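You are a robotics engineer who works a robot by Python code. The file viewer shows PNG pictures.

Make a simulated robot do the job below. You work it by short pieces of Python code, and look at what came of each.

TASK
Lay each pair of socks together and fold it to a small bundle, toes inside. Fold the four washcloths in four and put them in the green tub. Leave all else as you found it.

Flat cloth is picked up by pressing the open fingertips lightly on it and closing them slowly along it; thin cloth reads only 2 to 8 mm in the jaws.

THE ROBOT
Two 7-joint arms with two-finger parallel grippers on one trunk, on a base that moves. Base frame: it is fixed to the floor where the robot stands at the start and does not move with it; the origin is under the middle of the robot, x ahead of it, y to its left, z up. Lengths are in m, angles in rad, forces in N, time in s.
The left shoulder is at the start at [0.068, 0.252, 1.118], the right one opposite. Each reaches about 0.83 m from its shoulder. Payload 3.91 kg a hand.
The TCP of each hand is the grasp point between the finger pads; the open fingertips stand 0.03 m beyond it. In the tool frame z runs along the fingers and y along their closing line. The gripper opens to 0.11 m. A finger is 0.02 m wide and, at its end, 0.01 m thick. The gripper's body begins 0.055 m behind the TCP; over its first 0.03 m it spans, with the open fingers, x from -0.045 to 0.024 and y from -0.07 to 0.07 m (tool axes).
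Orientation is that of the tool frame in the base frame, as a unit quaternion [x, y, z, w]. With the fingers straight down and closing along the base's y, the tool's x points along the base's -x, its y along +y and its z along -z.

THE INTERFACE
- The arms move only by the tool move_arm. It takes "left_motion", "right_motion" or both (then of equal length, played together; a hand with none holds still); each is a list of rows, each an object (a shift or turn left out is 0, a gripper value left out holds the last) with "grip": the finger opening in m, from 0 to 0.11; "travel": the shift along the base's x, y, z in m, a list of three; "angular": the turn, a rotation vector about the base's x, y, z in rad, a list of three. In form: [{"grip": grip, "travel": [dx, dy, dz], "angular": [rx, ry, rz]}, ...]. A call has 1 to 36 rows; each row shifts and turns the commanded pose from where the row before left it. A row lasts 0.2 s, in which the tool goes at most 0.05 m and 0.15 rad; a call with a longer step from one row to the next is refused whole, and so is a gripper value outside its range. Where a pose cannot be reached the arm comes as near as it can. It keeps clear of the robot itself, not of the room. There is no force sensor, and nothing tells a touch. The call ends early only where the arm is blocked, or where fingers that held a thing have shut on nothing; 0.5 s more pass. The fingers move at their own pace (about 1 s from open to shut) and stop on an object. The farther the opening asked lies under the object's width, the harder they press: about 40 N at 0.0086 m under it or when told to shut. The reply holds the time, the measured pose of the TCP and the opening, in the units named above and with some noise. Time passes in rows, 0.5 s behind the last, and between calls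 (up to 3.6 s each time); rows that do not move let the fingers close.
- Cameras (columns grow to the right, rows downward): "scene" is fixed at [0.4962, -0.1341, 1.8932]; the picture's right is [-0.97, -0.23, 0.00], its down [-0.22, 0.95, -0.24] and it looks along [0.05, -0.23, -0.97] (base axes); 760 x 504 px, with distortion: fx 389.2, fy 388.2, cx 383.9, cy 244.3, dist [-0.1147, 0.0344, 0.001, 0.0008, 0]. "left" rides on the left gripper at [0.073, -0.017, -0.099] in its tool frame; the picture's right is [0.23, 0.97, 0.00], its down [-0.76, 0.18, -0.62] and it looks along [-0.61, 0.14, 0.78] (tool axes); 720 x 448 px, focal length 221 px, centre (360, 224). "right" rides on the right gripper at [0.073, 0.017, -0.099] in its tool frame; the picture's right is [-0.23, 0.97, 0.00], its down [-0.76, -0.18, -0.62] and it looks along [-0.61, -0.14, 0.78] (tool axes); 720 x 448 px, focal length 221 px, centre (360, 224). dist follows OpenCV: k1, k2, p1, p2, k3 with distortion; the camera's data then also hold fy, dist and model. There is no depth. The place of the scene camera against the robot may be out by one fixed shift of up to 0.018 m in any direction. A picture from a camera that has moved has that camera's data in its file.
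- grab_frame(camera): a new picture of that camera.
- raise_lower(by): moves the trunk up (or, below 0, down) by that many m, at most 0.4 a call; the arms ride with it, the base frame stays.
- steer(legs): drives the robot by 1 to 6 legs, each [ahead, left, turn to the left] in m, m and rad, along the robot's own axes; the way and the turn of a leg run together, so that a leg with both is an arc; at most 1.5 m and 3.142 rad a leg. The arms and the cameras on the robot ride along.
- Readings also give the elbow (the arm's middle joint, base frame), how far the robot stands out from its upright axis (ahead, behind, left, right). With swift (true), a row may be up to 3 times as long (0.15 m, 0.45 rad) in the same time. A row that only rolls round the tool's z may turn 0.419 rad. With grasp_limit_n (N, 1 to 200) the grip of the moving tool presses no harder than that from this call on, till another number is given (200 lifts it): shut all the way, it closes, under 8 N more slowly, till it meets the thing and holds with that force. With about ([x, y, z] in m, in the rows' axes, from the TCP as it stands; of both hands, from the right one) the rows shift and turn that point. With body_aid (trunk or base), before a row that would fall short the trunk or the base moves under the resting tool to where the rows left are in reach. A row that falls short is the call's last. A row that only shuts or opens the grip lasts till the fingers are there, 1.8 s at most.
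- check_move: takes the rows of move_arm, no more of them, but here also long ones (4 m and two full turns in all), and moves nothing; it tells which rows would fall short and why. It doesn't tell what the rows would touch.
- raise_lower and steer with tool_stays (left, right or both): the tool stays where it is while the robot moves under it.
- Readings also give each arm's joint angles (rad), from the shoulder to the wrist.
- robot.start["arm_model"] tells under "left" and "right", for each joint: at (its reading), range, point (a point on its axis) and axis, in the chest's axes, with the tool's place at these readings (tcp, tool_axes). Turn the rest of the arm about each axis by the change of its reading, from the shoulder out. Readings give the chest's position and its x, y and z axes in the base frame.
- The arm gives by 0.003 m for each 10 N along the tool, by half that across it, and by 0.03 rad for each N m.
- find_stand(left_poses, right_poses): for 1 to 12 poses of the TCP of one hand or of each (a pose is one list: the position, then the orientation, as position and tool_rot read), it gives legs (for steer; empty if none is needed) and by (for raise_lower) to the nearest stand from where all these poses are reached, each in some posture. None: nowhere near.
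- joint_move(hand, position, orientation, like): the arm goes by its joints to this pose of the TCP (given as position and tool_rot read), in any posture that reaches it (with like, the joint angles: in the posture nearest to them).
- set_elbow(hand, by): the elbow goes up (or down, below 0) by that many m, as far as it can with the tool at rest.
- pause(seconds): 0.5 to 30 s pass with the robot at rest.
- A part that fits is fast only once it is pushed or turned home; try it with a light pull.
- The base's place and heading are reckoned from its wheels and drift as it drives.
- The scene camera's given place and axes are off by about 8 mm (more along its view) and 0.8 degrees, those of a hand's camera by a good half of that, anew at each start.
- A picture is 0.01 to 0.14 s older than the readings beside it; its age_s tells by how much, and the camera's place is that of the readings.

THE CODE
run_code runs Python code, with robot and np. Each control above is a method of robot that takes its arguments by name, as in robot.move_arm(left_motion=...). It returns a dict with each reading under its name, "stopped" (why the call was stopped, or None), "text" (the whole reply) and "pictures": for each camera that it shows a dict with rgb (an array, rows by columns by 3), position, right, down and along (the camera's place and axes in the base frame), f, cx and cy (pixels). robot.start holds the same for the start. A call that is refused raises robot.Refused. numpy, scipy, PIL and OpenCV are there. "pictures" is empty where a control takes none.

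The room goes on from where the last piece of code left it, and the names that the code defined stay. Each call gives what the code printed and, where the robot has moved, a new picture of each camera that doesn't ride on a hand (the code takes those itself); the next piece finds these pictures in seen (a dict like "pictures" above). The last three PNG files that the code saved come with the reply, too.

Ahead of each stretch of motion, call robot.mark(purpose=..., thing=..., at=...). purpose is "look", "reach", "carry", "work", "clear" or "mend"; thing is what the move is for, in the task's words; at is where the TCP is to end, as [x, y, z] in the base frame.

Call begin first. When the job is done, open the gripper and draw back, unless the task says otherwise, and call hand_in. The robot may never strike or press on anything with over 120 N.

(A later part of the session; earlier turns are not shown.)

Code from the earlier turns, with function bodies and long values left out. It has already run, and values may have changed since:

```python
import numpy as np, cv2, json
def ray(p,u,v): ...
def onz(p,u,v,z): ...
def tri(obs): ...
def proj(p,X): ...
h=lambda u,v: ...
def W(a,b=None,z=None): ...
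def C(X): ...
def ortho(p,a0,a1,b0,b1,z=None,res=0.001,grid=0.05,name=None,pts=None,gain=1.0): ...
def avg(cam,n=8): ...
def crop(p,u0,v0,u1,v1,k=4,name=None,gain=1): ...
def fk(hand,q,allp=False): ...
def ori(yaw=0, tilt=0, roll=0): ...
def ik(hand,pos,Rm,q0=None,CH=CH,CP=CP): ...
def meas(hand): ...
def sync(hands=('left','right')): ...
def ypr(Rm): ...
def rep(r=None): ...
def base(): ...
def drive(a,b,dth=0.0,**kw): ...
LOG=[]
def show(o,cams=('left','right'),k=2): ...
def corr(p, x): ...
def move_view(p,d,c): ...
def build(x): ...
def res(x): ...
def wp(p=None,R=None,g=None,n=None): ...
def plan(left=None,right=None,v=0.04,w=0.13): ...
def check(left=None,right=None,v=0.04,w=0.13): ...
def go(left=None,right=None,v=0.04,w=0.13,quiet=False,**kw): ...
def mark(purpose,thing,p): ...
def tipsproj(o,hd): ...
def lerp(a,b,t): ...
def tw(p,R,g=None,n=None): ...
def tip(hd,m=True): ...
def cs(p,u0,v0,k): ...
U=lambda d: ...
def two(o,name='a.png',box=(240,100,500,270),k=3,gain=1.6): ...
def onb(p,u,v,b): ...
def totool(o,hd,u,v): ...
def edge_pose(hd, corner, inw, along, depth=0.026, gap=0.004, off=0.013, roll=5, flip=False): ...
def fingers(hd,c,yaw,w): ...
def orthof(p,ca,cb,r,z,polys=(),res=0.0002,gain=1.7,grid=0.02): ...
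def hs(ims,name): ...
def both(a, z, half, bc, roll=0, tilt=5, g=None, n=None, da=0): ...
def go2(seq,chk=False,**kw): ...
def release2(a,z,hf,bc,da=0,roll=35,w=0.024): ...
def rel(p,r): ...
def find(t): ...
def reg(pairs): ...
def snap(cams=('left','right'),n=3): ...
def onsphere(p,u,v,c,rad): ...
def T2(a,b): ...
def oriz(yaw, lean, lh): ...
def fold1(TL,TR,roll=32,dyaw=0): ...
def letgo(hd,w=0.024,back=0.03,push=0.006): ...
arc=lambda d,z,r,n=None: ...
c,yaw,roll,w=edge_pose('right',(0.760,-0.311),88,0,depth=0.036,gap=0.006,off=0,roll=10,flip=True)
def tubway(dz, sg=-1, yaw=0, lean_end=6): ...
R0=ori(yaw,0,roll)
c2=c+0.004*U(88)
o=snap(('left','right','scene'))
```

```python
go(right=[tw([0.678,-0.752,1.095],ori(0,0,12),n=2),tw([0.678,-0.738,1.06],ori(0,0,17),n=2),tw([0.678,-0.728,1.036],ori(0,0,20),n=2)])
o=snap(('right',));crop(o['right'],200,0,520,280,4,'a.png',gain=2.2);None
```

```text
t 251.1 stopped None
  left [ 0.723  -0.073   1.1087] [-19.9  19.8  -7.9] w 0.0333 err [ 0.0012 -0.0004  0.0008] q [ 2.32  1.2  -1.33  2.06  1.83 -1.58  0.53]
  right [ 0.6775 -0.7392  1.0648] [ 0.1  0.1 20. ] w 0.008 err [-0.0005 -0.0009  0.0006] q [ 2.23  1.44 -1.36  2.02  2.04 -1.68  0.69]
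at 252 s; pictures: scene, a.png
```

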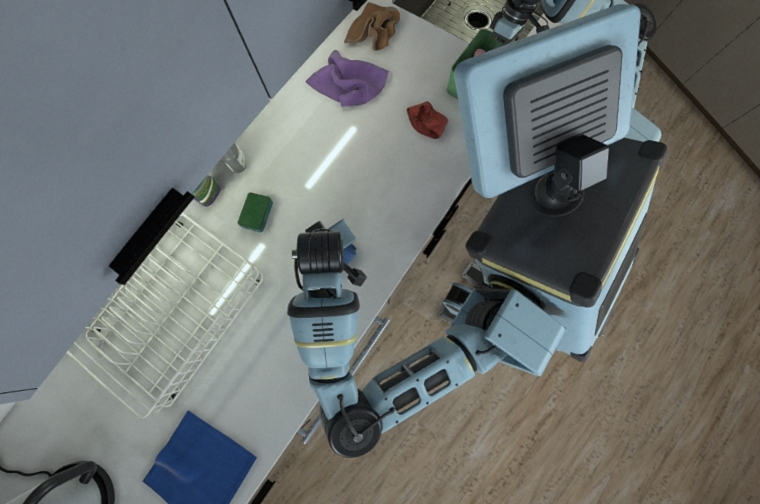

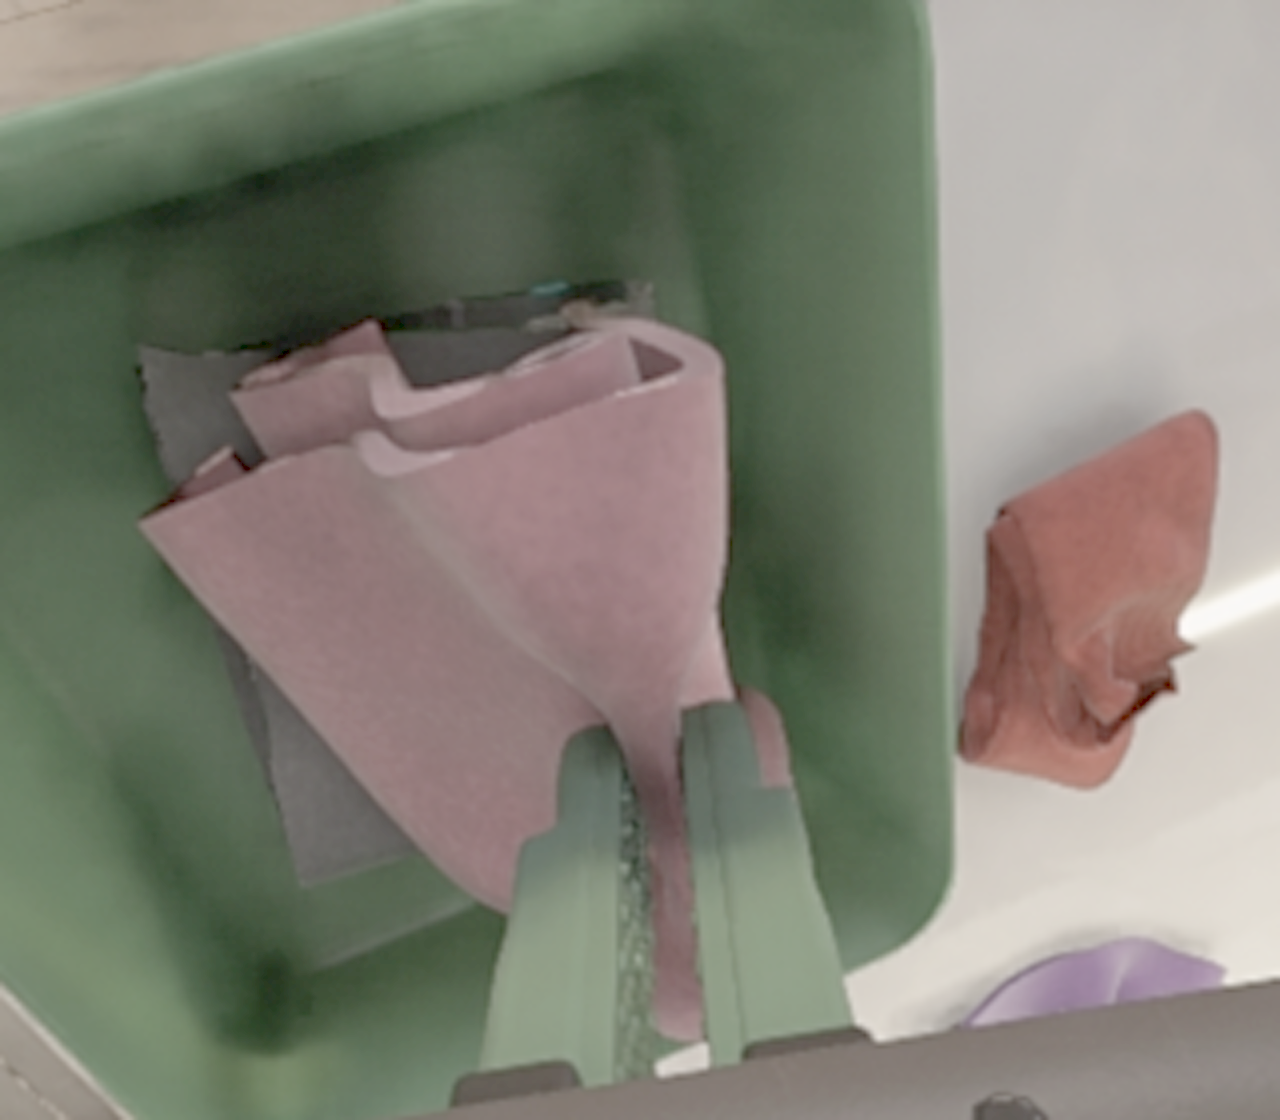

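```python
f=cs(o['right'],200,0,4)
for u,v in[(140,520),(228,450),(233,392),(375,322),(575,312),(365,440),(390,470),(720,370),(500,910),(780,740),(145,350),(652,285),(300,885)]:
    print((u,v),[np.round(C(onz(*f(u,v),z)),3).tolist() for z in(0.935,0.96,0.99,1.02)])
print(C(o['right']['position']))
o2=snap(('right','scene'));hs([crop(o2['right'],200,0,520,280,3,gain=2.2),crop(o2['scene'],440,0,560,110,7,gain=1.8)],'a.png')
```

```text
(140, 520) [[0.632, -0.802, 0.935], [0.629, -0.797, 0.96], [0.625, -0.791, 0.99], [0.622, -0.786, 1.02]]
(228, 450) [[0.625, -0.779, 0.935], [0.623, -0.777, 0.96], [0.62, -0.774, 0.99], [0.617, -0.771, 1.02]]
(233, 392) [[0.616, -0.773, 0.935], [0.615, -0.771, 0.96], [0.613, -0.769, 0.99], [0.611, -0.767, 1.02]]
(375, 322) [[0.612, -0.74, 0.935], [0.611, -0.742, 0.96], [0.61, -0.745, 0.99], [0.609, -0.747, 1.02]]
(575, 312) [[0.621, -0.698, 0.935], [0.619, -0.704, 0.96], [0.617, -0.713, 0.99], [0.615, -0.721, 1.02]]
(365, 440) [[0.632, -0.751, 0.935], [0.628, -0.752, 0.96], [0.625, -0.753, 0.99], [0.621, -0.754, 1.02]]
(390, 470) [[0.639, -0.748, 0.935], [0.635, -0.749, 0.96], [0.63, -0.751, 0.99], [0.626, -0.752, 1.02]]
(720, 370) [[0.641, -0.666, 0.935], [0.637, -0.676, 0.96], [0.632, -0.689, 0.99], [0.627, -0.701, 1.02]]
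(500, 910) [[0.762, -0.766, 0.935], [0.745, -0.765, 0.96], [0.724, -0.764, 0.99], [0.703, -0.763, 1.02]]
(780, 740) [[0.744, -0.666, 0.935], [0.728, -0.676, 0.96], [0.71, -0.689, 0.99], [0.691, -0.701, 1.02]]
(145, 350) [[0.605, -0.785, 0.935], [0.605, -0.782, 0.96], [0.605, -0.778, 0.99], [0.604, -0.775, 1.02]]
(652, 285) [[0.621, -0.679, 0.935], [0.619, -0.688, 0.96], [0.617, -0.698, 0.99], [0.614, -0.709, 1.02]]
(300, 885) [[0.728, -0.813, 0.935], [0.715, -0.807, 0.96], [0.698, -0.8, 0.99], [0.682, -0.793, 1.02]]
[ 0.6037 -0.7588  1.1609]
at 252 s; pictures: a.png
```

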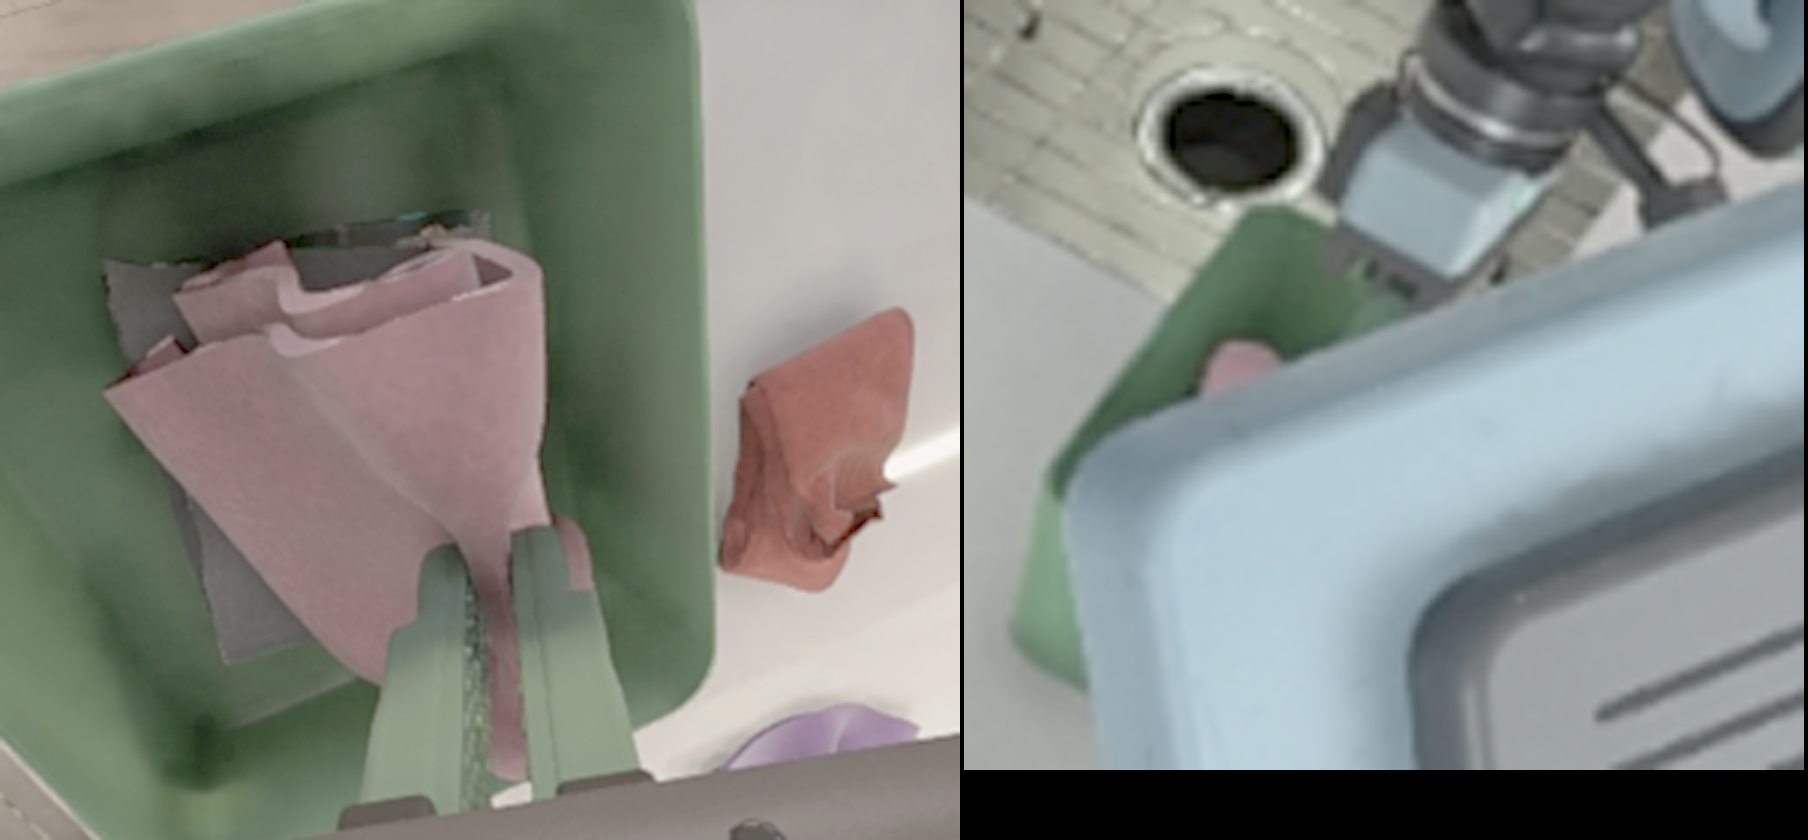

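```python
mark('mend','pink washcloth',[0.678,-0.71,1.12])
go(right=[tw([0.68,-0.735,1.088],ori(0,0,18),n=3),tw([0.68,-0.705,1.092],ori(0,0,22),n=3)])
o=snap(('right','scene'));hs([crop(o['right'],200,0,520,280,3,gain=2.2),crop(o['scene'],440,0,560,110,7,gain=1.8)],'a.png')
```

```text
t 254.0 stopped None
  left [ 0.7231 -0.073   1.1085] [-19.9  19.8  -7.9] w 0.0333 err [ 0.0013 -0.0004  0.0006] q [ 2.32  1.2  -1.33  2.06  1.83 -1.58  0.53]
  right [ 0.6791 -0.7169  1.1202] [-0.2  0.1 22.2] w 0.008 err [-0.0009 -0.0006  0.0004] q [ 2.38  1.35 -1.37  1.96  2.15 -1.74  0.79]
at 255 s; pictures: scene, a.png
```

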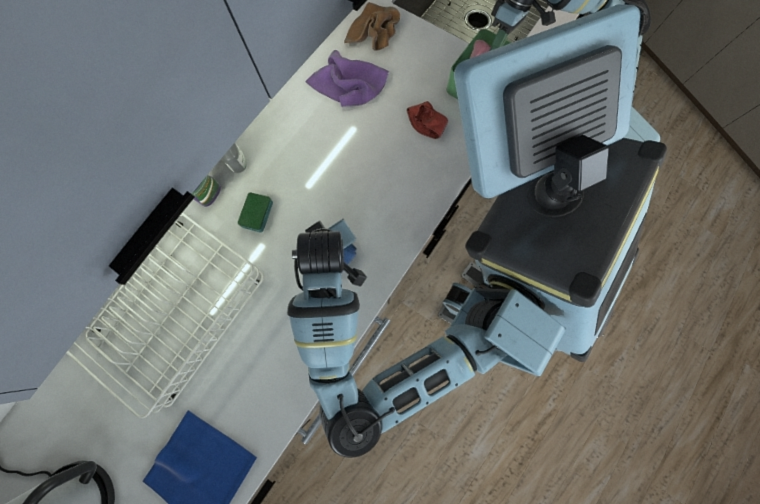

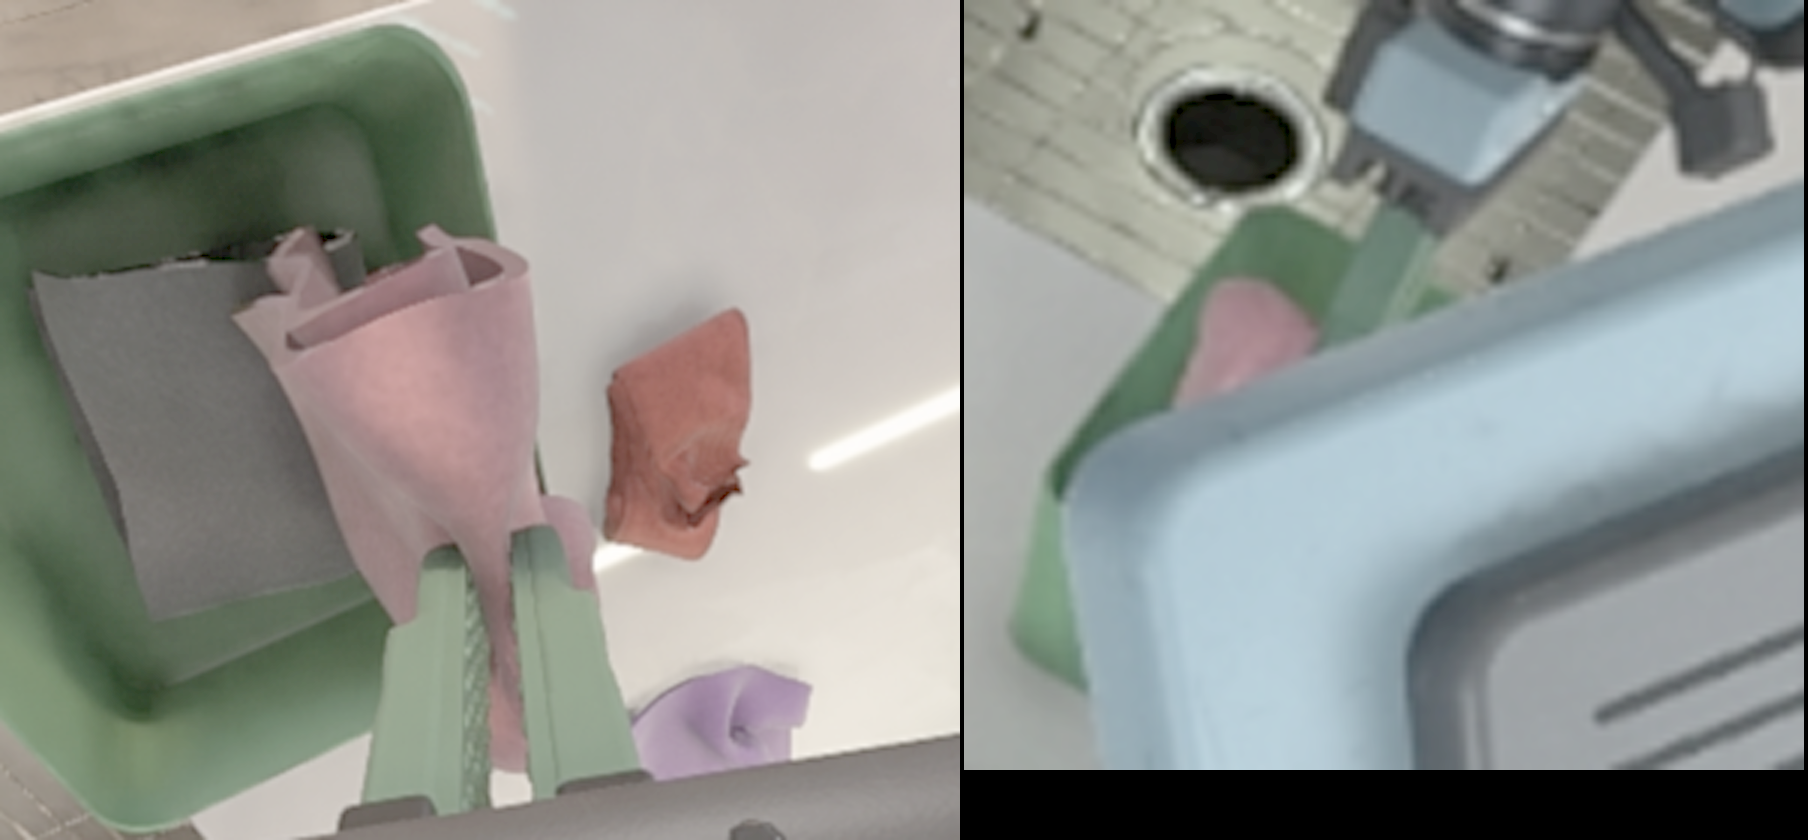

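```python
f=cs(o['right'],200,0,3)
for u,v in[(235,315),(305,230),(425,232),(528,265),(290,350),(590,530),(395,622)]:
    print((u,v),[np.round(C(onz(*f(u,v),z)),3).tolist() for z in(0.95,0.98,1.02,1.06)])
mark('carry','pink washcloth',[0.68,-0.792,0.995])
go(right=[tw([0.68,-0.702,1.062],ori(0,0,24),n=2),tw([0.68,-0.712,1.035],ori(0,0,24),n=2),tw([0.68,-0.735,1.01],ori(0,0,22),n=2)])
o=snap(('right','scene'));hs([crop(o['right'],200,0,520,280,3,gain=2.2),crop(o['scene'],440,0,560,110,7,gain=1.8)],'a.png')
```

```text
(235, 315) [[0.63, -0.731, 0.95], [0.628, -0.732, 0.98], [0.624, -0.733, 1.02], [0.62, -0.735, 1.06]]
(305, 230) [[0.614, -0.699, 0.95], [0.613, -0.704, 0.98], [0.612, -0.71, 1.02], [0.611, -0.716, 1.06]]
(425, 232) [[0.625, -0.659, 0.95], [0.623, -0.668, 0.98], [0.62, -0.68, 1.02], [0.617, -0.693, 1.06]]
(528, 265) [[0.646, -0.623, 0.95], [0.641, -0.636, 0.98], [0.635, -0.654, 1.02], [0.629, -0.672, 1.06]]
(290, 350) [[0.646, -0.718, 0.95], [0.641, -0.721, 0.98], [0.635, -0.724, 1.02], [0.629, -0.727, 1.06]]
(590, 530) [[0.761, -0.615, 0.95], [0.744, -0.629, 0.98], [0.72, -0.648, 1.02], [0.697, -0.667, 1.06]]
(395, 622) [[0.765, -0.719, 0.95], [0.747, -0.721, 0.98], [0.723, -0.725, 1.02], [0.699, -0.728, 1.06]]
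t 257.0 stopped None
  left [ 0.723  -0.073   1.1086] [-19.9  19.8  -7.9] w 0.0333 err [ 0.0012 -0.0004  0.0007] q [ 2.32  1.2  -1.33  2.06  1.83 -1.58  0.53]
  right [ 0.68   -0.7471  1.0375] [ 0.1  0.  22.3] w 0.0078 err [ 0.     -0.0009 -0.0003] q [ 2.21  1.48 -1.43  2.01  2.03 -1.6   0.61]
at 257 s; pictures: scene, a.png
```

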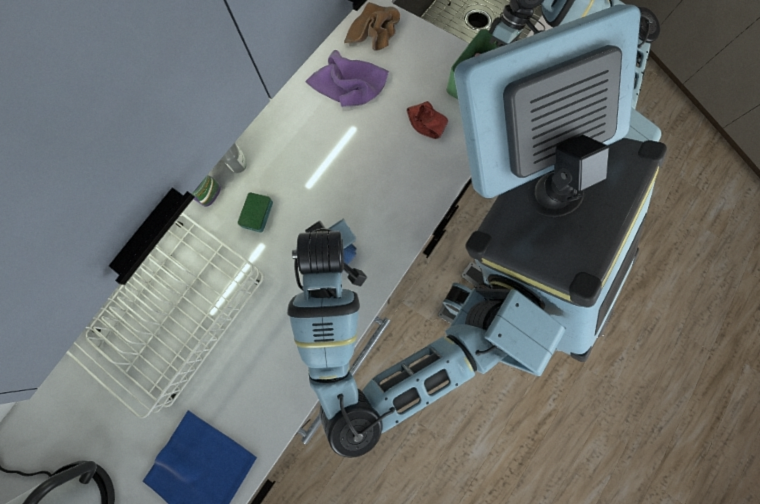

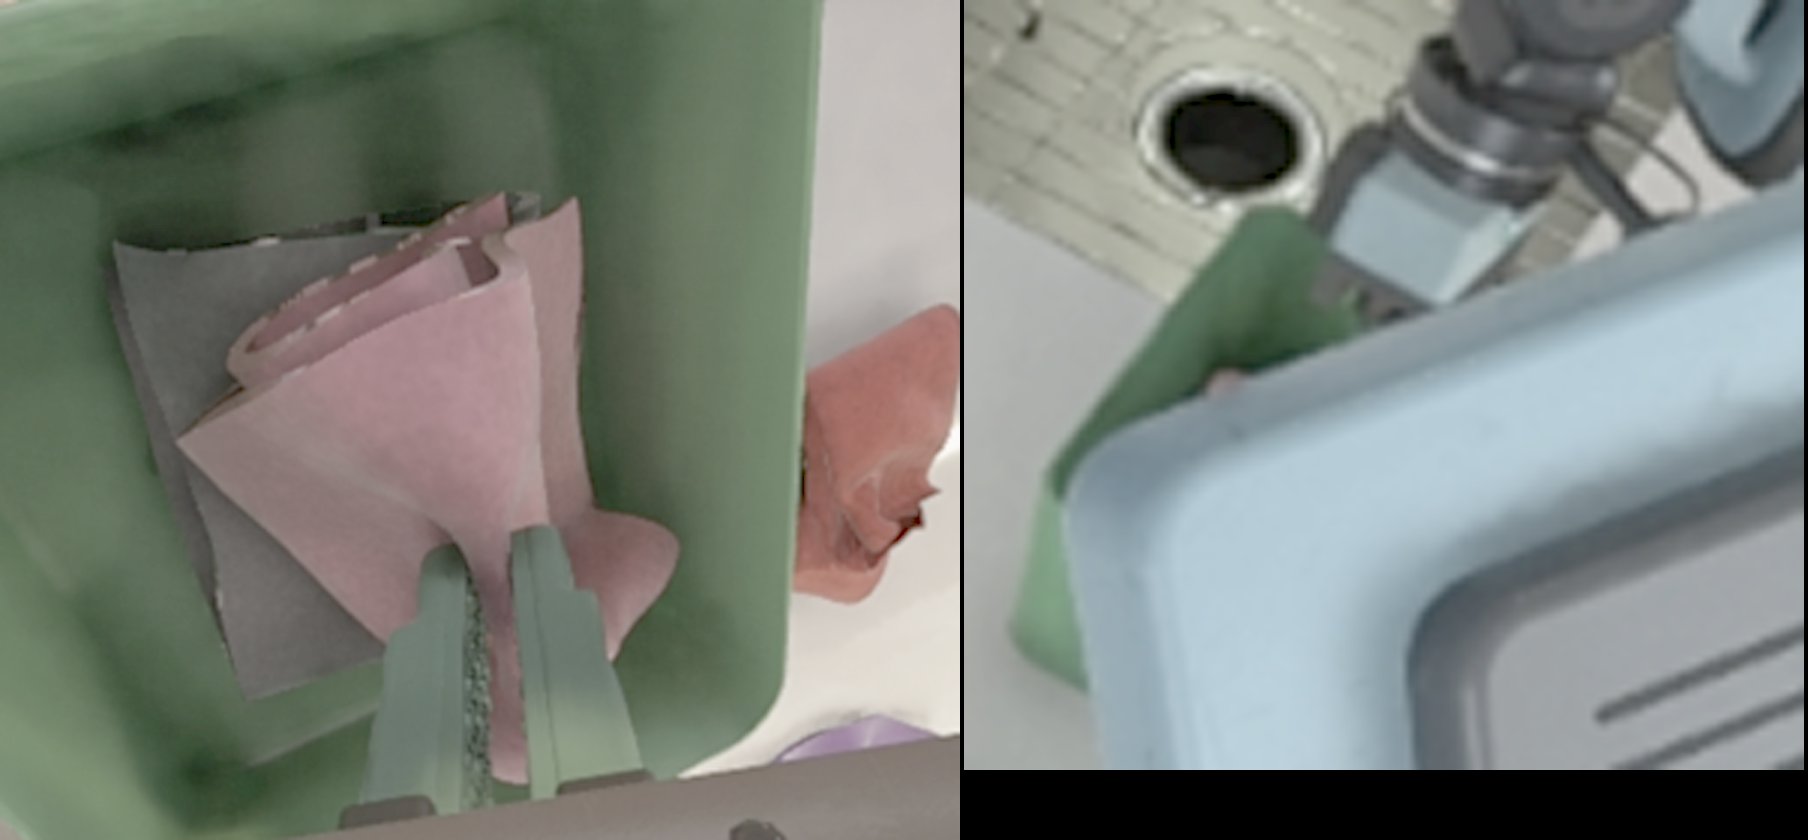

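```python
go(right=[tw([0.679,-0.76,0.992],ori(0,0,19),n=2),tw([0.678,-0.779,0.975],ori(0,0,15),n=2),tw([0.678,-0.790,0.964],ori(0,0,11),n=2)])
o=snap(('right',));hs([crop(o['right'],200,0,560,280,3,gain=2.2),ortho(o['right'],0.56,0.80,-0.87,-0.63,z=0.95,res=0.0003,grid=0.02,gain=2.2)[:, :740]],'a.png')
```

```text
t 258.6 stopped None
  left [ 0.7229 -0.0731  1.1087] [-19.9  19.8  -7.9] w 0.0333 err [ 0.001  -0.0005  0.0008] q [ 2.32  1.2  -1.33  2.06  1.83 -1.58  0.53]
  right [ 0.6773 -0.7969  0.9938] [-0.  -0.  11.4] w 0.0078 err [-0.0007 -0.0012  0.0004] q [ 2.14  1.53 -1.46  2.02  1.83 -1.64  0.53]
at 259 s; pictures: scene, a.png
```

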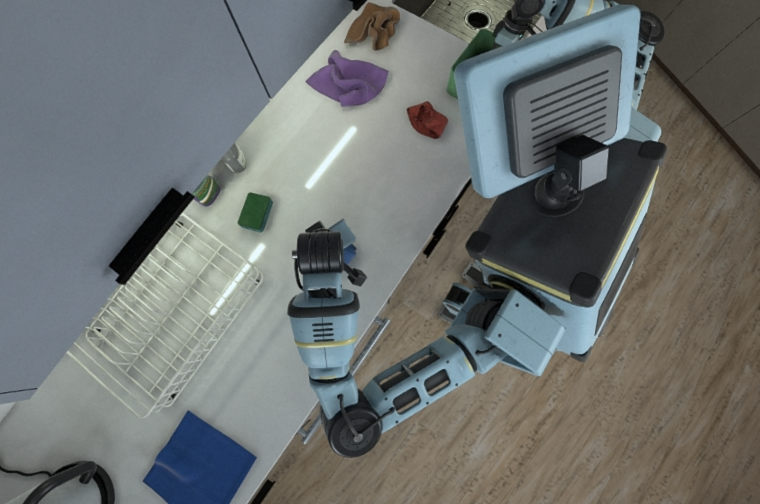

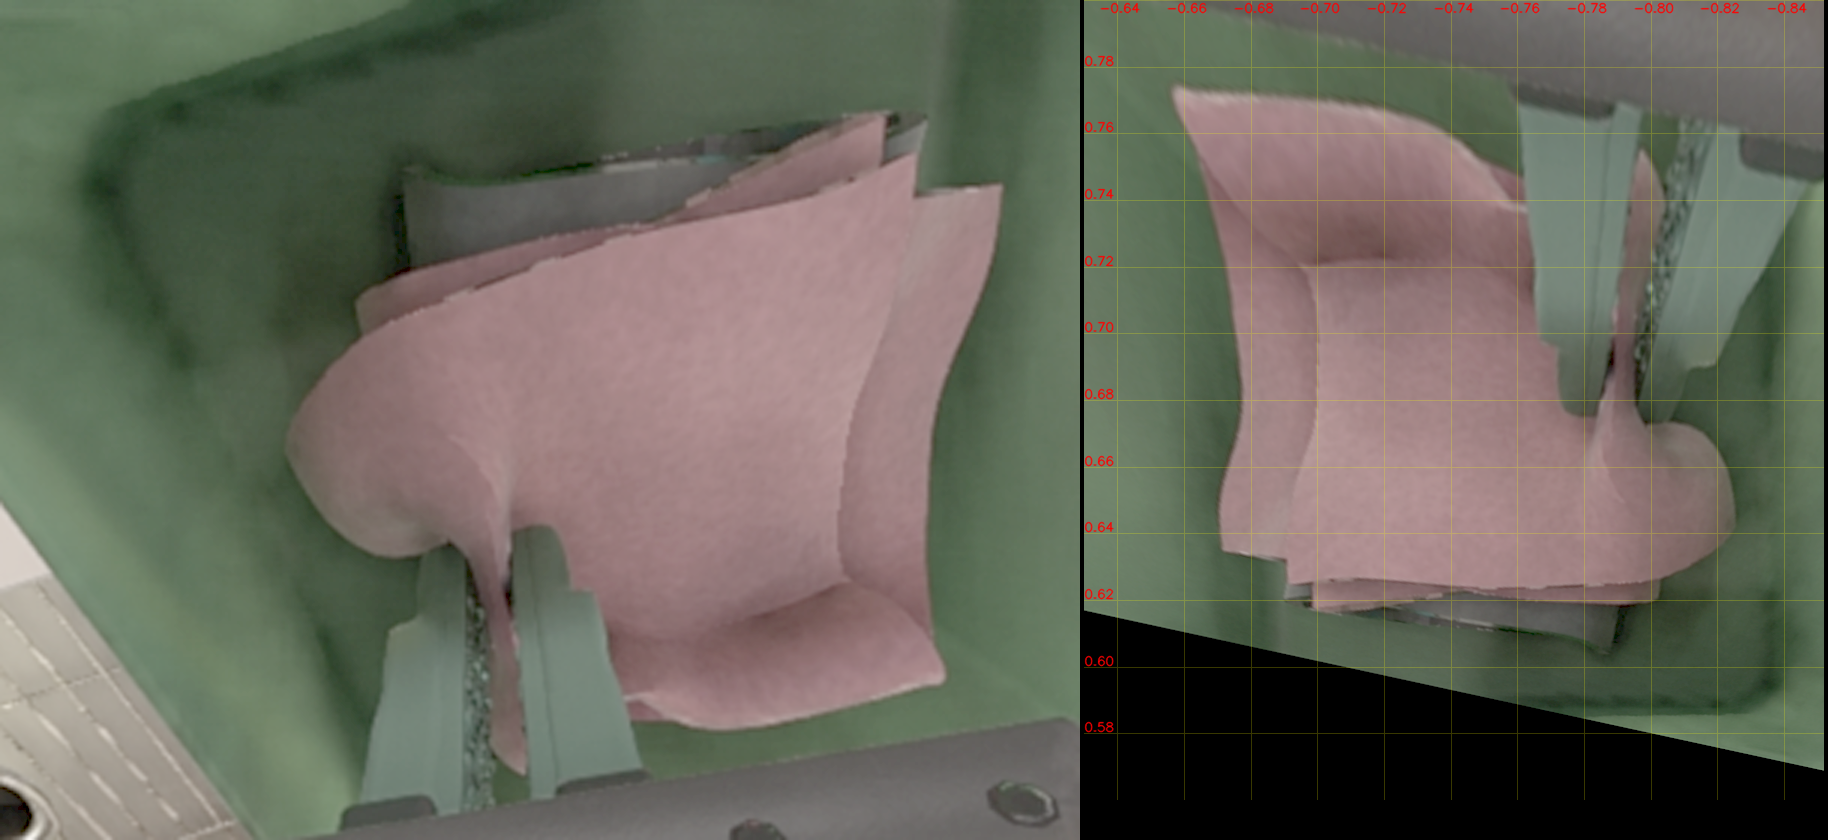

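```python
mark('clear','pink washcloth',[0.69,-0.76,1.11])
go(right=[tw([0.677,-0.797,0.961],ori(0,0,6),n=2),tw([0.677,-0.799,0.962],ori(0,0,4),0.032,n=3),tw([0.677,-0.802,0.99],ori(0,0,2),n=2),tw([0.68,-0.79,1.05],ori(0,0,0),n=2),tw([0.70,-0.75,1.09],ori(0,4,0),n=2)])
o=snap(('right',));hs([crop(o['right'],200,0,520,280,3,gain=2.2),ortho(o['right'],0.56,0.80,-0.87,-0.63,z=0.955,res=0.0003,grid=0.02,gain=2.2)],'a.png');show(o,('right',))
```

```text
t 261.4 stopped None
  left [ 0.7231 -0.0731  1.1086] [-20.   19.8  -7.9] w 0.0333 err [ 0.0012 -0.0005  0.0007] q [ 2.32  1.2  -1.33  2.06  1.83 -1.58  0.53]
  right [ 0.6981 -0.7506  1.1208] [ 0.1  3.9 -0.1] w 0.0321 err [ 0.0001 -0.0006  0.0009] q [ 2.42  1.25 -1.37  1.97  1.85 -1.96  0.8 ]
at 261 s; pictures: scene, a.png, r.png
```

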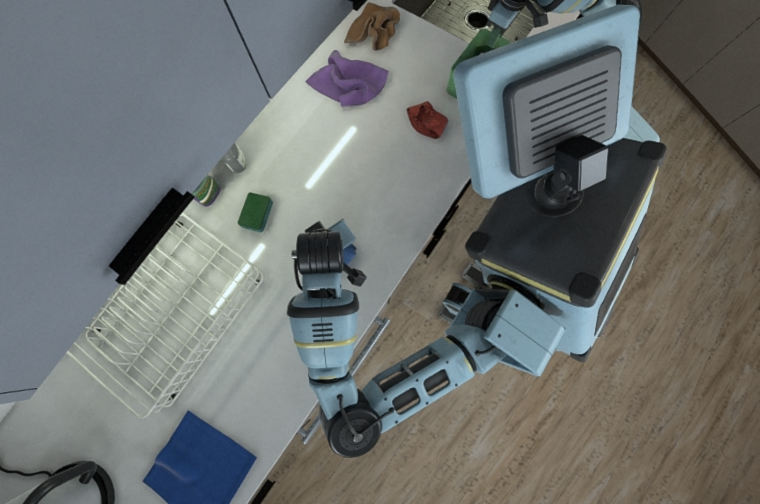

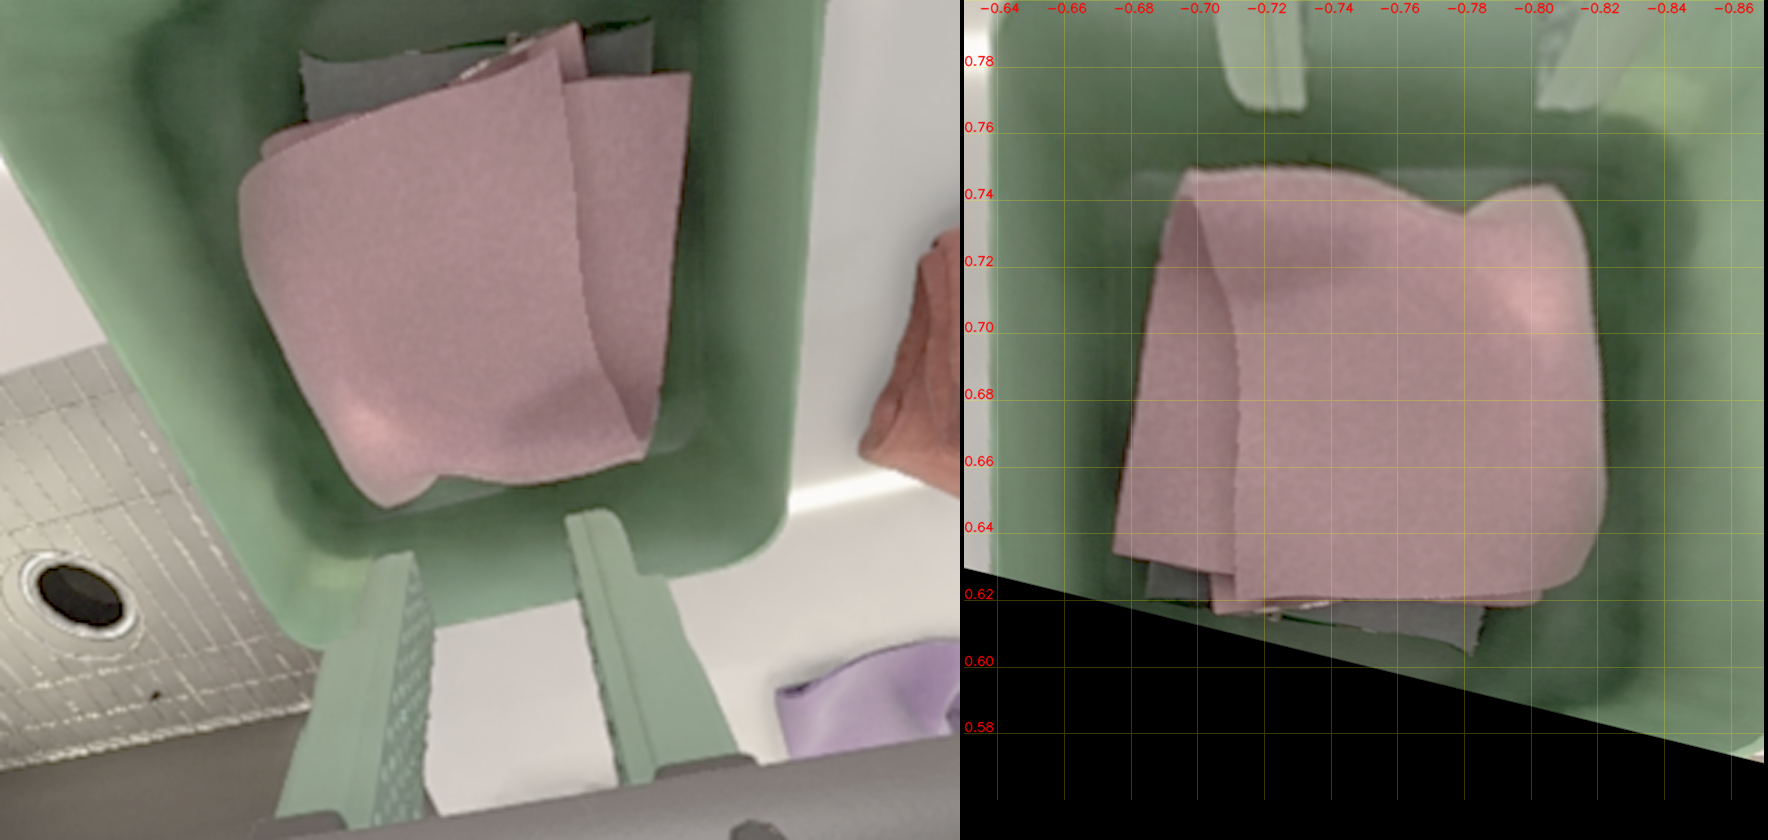

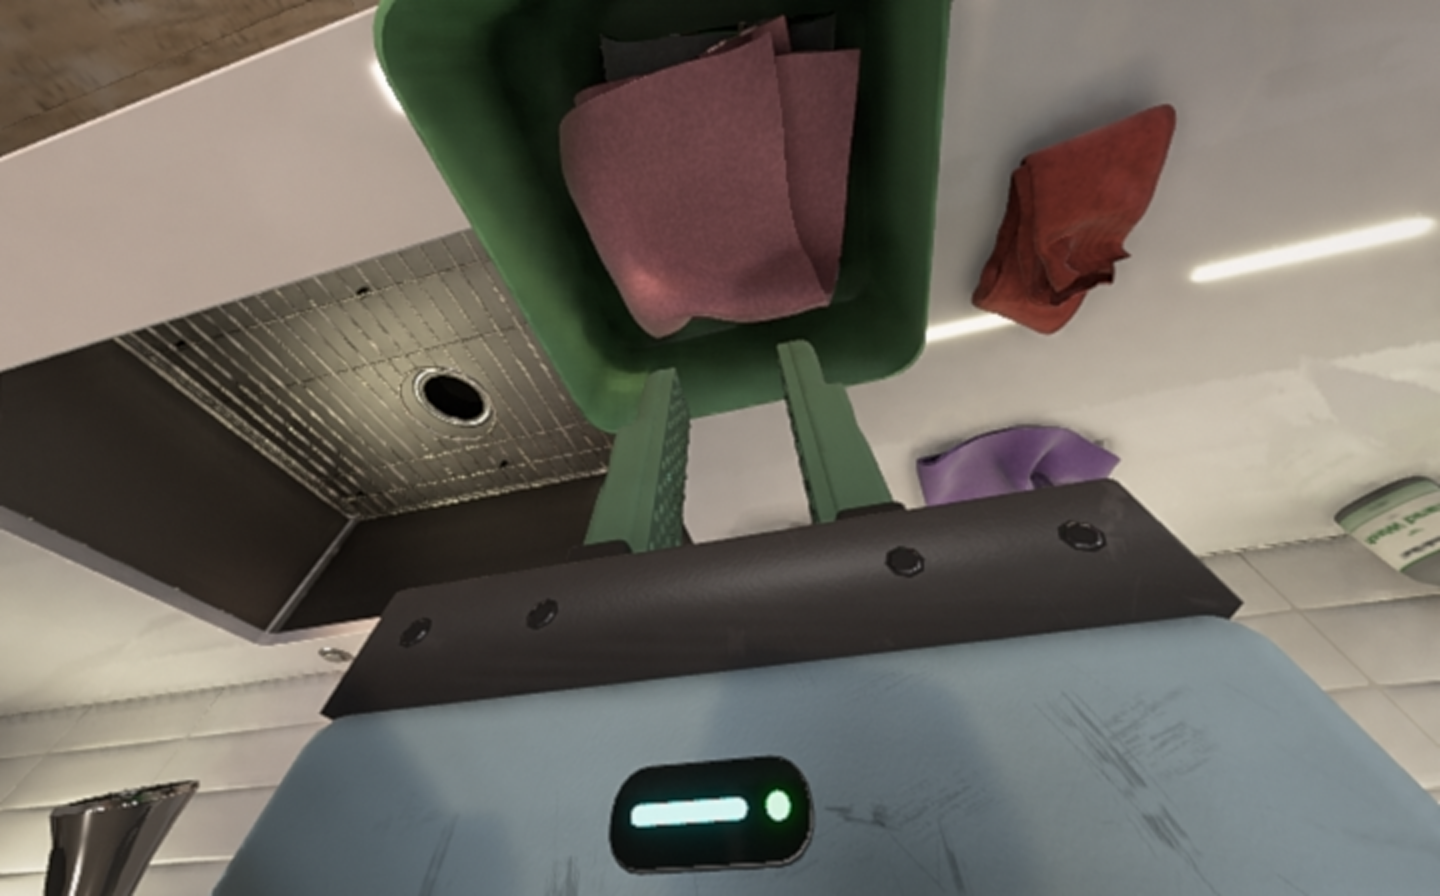

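```python
o=snap(('scene','left','right'),n=6)
hs([crop(o['scene'],295,40,400,120,9,gain=1.6),ortho(o['scene'],0.88,1.18,-0.68,-0.38,z=0.92,res=0.0004,grid=0.02,gain=1.6)],'a.png')
hs([crop(o['left'],165,175,285,250,8,gain=1.7),crop(o['right'],450,200,570,260,7,gain=1.7)],'b.png')
print(len(LOG))
for i,l in enumerate(LOG):
    if 'right' in l or 'left' in l:
        print(i,l['r']['t'],[np.round(C(l[c]['position']),2).tolist() for c in('left','right') if c in l])
```

```text
89
0 4.5 [[0.35, 0.1, 1.24], [0.54, 0.0, 1.22]]
1 8.5 [[0.6, -0.42, 1.24], [0.74, -0.57, 1.22]]
2 8.5 [[0.6, -0.42, 1.24], [0.74, -0.58, 1.22]]
3 11.2 [[0.59, -0.26, 1.08], [0.75, -0.41, 1.07]]
4 12.3 [[0.59, -0.26, 1.05], [0.75, -0.41, 1.04]]
5 16.1 [[0.59, -0.26, 1.04], [0.75, -0.41, 1.04]]
6 23.0 [[0.63, -0.44, 1.09], [0.75, -0.6, 1.09]]
7 24.9 [[0.63, -0.45, 1.05], [0.75, -0.62, 1.05]]
8 27.7 [[0.63, -0.45, 1.05], [0.75, -0.62, 1.05]]
9 29.9 [[0.6, -0.43, 1.14], [0.76, -0.63, 1.13]]
10 32.3 [[0.77, -0.64, 1.05]]
11 38.1 [[0.6, -0.33, 1.14], [0.73, -0.6, 1.08]]
13 41.1 [[0.58, -0.28, 1.16], [0.62, -0.56, 1.03]]
14 43.6 [[0.62, -0.59, 1.12]]
15 48.0 [[0.64, -0.6, 1.12]]
16 48.0 [[0.58, -0.28, 1.16], [0.64, -0.6, 1.12]]
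17 52.3 [[0.62, -0.63, 1.09]]
18 53.4 [[0.61, -0.63, 1.04]]
19 55.5 [[0.61, -0.63, 1.04]]
20 58.3 [[0.58, -0.28, 1.16], [0.81, -0.6, 1.06]]
21 61.9 [[0.58, -0.28, 1.16], [0.77, -0.58, 1.14]]
22 64.4 [[0.59, -0.07, 1.16], [0.77, -0.37, 1.14]]
23 67.1 [[0.77, -0.16, 1.04], [0.57, -0.32, 1.04]]
24 72.3 [[0.76, 0.02, 1.09], [0.59, -0.15, 1.09]]
25 73.7 [[0.76, 0.04, 1.05], [0.6, -0.12, 1.05]]
26 75.9 [[0.78, 0.06, 1.11], [0.58, -0.18, 1.14]]
27 77.7 [[0.81, 0.08, 1.05]]
28 79.8 [[0.8, 0.07, 1.05]]
29 81.1 [[0.74, 0.04, 1.09]]
30 83.3 [[0.6, -0.06, 1.03]]
31 85.6 [[0.63, -0.02, 1.12]]
32 87.7 [[0.59, 0.03, 1.04]]
33 89.8 [[0.61, 0.03, 1.04]]
34 92.6 [[0.8, 0.02, 1.06]]
35 96.0 [[0.73, 0.03, 1.16]]
36 100.0 [[0.72, 0.4, 1.16], [0.59, 0.0, 1.15]]
37 100.0 [[0.72, 0.4, 1.16], [0.59, 0.0, 1.15]]
38 102.5 [[0.62, 0.36, 1.1], [0.68, 0.08, 1.1]]
39 104.0 [[0.62, 0.36, 1.04], [0.68, 0.09, 1.04]]
40 105.9 [[0.63, 0.35, 1.04], [0.69, 0.09, 1.04]]
41 108.5 [[0.65, 0.38, 1.3], [0.66, 0.02, 1.3]]
42 108.5 [[0.65, 0.38, 1.3], [0.66, 0.02, 1.3]]
43 115.3 [[0.64, 0.39, 1.29], [0.65, 0.01, 1.29]]
44 121.0 [[0.75, 0.4, 1.16], [0.76, 0.01, 1.16]]
45 123.7 [[0.57, 0.39, 1.02], [0.57, 0.02, 1.02]]
46 128.2 [[0.63, 0.56, 1.16], [0.61, 0.29, 1.13]]
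47 130.3 [[0.63, 0.34, 1.04]]
48 132.2 [[0.63, 0.34, 1.04]]
49 135.1 [[0.62, 0.08, 1.07]]
50 138.8 [[0.63, 0.09, 1.11]]
51 140.6 [[0.63, 0.24, 1.04]]
52 142.7 [[0.63, 0.24, 1.05]]
53 145.2 [[0.61, 0.04, 1.27]]
54 154.6 [[0.61, -0.73, 1.27]]
55 161.1 [[0.6, -0.7, 1.07]]
56 163.2 [[0.63, -0.72, 1.2]]
57 163.2 [[0.63, -0.72, 1.2]]
58 163.2 [[0.65, -0.06, 1.17], [0.63, -0.72, 1.2]]
59 166.0 [[0.84, -0.37, 1.08]]
60 167.5 [[0.89, -0.36, 1.02]]
61 171.3 [[0.89, -0.36, 1.02]]
62 174.3 [[0.65, -0.06, 1.17], [0.68, -0.41, 1.33]]
63 174.3 [[0.68, -0.41, 1.33]]
64 182.1 [[0.64, -0.07, 1.08]]
65 182.1 [[0.64, -0.07, 1.08]]
66 182.1 [[0.64, -0.07, 1.08]]
67 182.1 [[0.64, -0.07, 1.08]]
68 182.1 [[0.64, -0.07, 1.08]]
69 189.4 [[0.59, -0.2, 1.1]]
70 192.1 [[0.66, -0.28, 1.05]]
71 203.2 [[0.68, -0.11, 1.3], [0.69, -0.51, 1.29]]
72 208.2 [[0.81, -0.12, 1.16], [0.82, -0.51, 1.16]]
73 210.5 [[0.65, -0.1, 1.03], [0.62, -0.46, 1.03]]
74 215.2 [[0.67, -0.39, 1.13]]
75 215.2 [[0.67, -0.39, 1.13], [0.66, -0.61, 1.18]]
76 228.8 [[0.68, -0.43, 1.05], [0.65, -0.61, 1.18]]
77 230.2 [[0.69, -0.38, 1.12], [0.66, -0.61, 1.18]]
78 232.3 [[0.69, -0.17, 1.08], [0.66, -0.61, 1.18]]
79 237.0 [[0.62, -0.04, 1.18], [0.69, -0.34, 1.12]]
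80 241.3 [[0.62, -0.04, 1.18], [0.69, -0.3, 1.05]]
81 245.7 [[0.62, -0.04, 1.18], [0.6, -0.75, 1.26]]
82 251.1 [[0.6, -0.76, 1.16]]
83 251.1 [[0.6, -0.76, 1.16]]
84 254.0 [[0.61, -0.74, 1.22]]
85 257.0 [[0.61, -0.77, 1.13]]
86 258.6 [[0.6, -0.8, 1.09]]
87 261.4 [[0.62, -0.74, 1.21]]
88 261.4 [[0.62, -0.04, 1.18], [0.62, -0.74, 1.21]]
at 261 s; pictures: a.png, b.png
```

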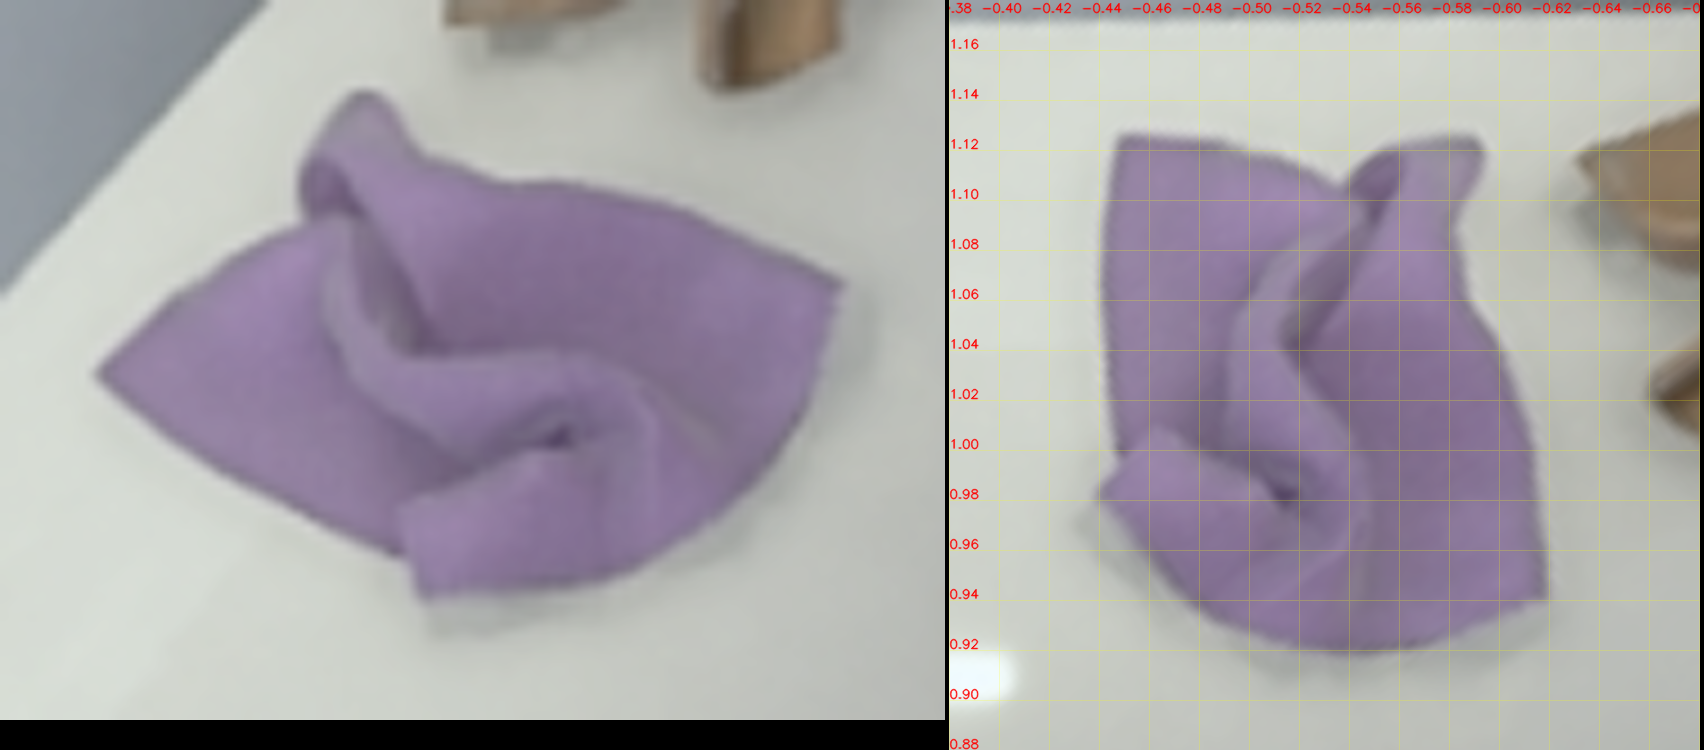

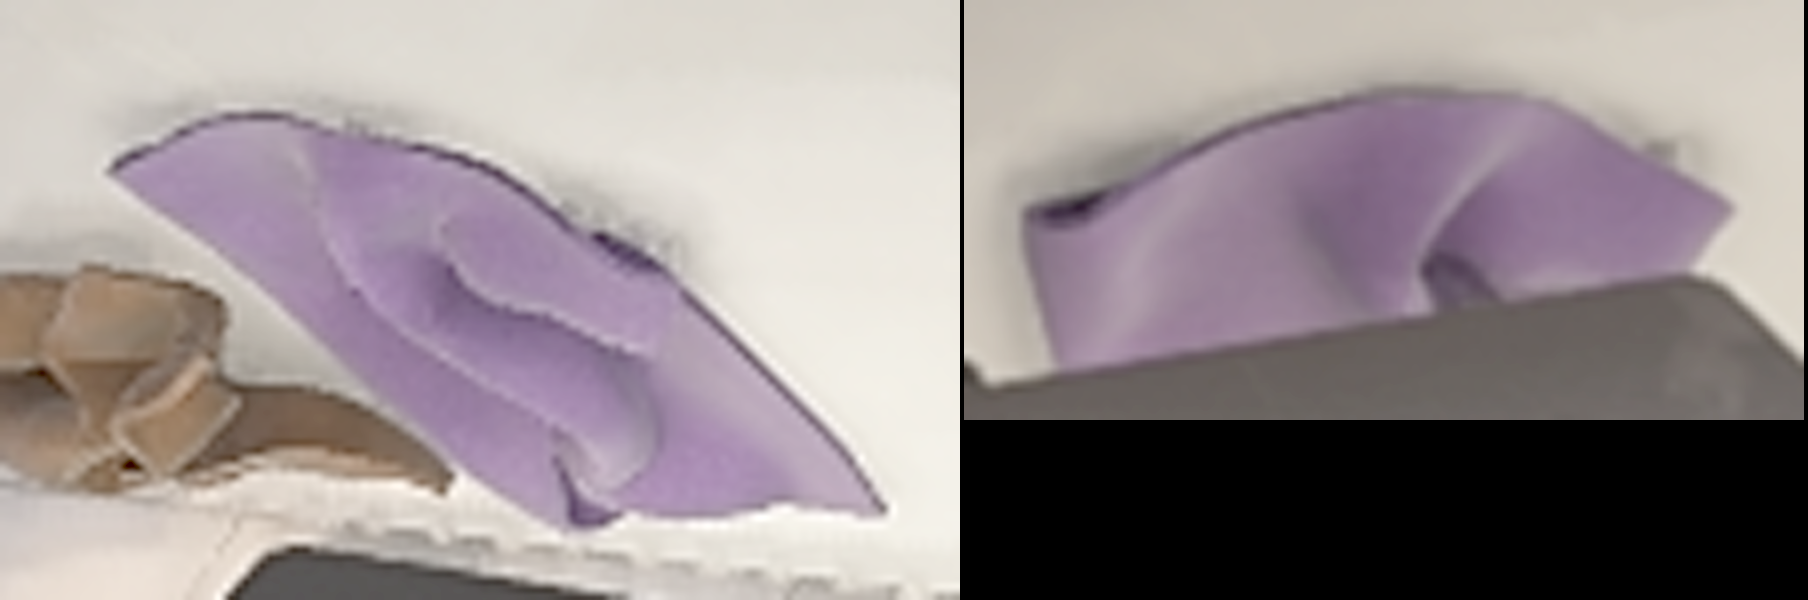

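```python
def around(p,X,r=70,k=4,gain=1.7):
    u,v=proj(p,W(np.array(X,float)));u,v=int(u),int(v)
    H,Wd=p['rgb'].shape[:2];u0=int(np.clip(u-r,0,Wd-2*r));v0=int(np.clip(v-r,0,H-2*r))
    return crop(p,u0,v0,u0+2*r,v0+2*r,k,gain=gain),(u0,v0)
X=[0.98,-0.49,0.93]
ims=[]
for i,c_ in[(59,'right'),(60,'right'),(72,'right'),(78,'left'),(20,'right'),(79,'left')]:
    im,uv=around(LOG[i][c_],X,75,4);ims.append(im);print(i,uv)
hs(ims[:3],'a.png');hs(ims[3:],'b.png')
```

```text
59 (199, 120)
60 (155, 172)
72 (110, 19)
78 (137, 157)
20 (0, 298)
79 (154, 136)
at 261 s; pictures: a.png, b.png
```

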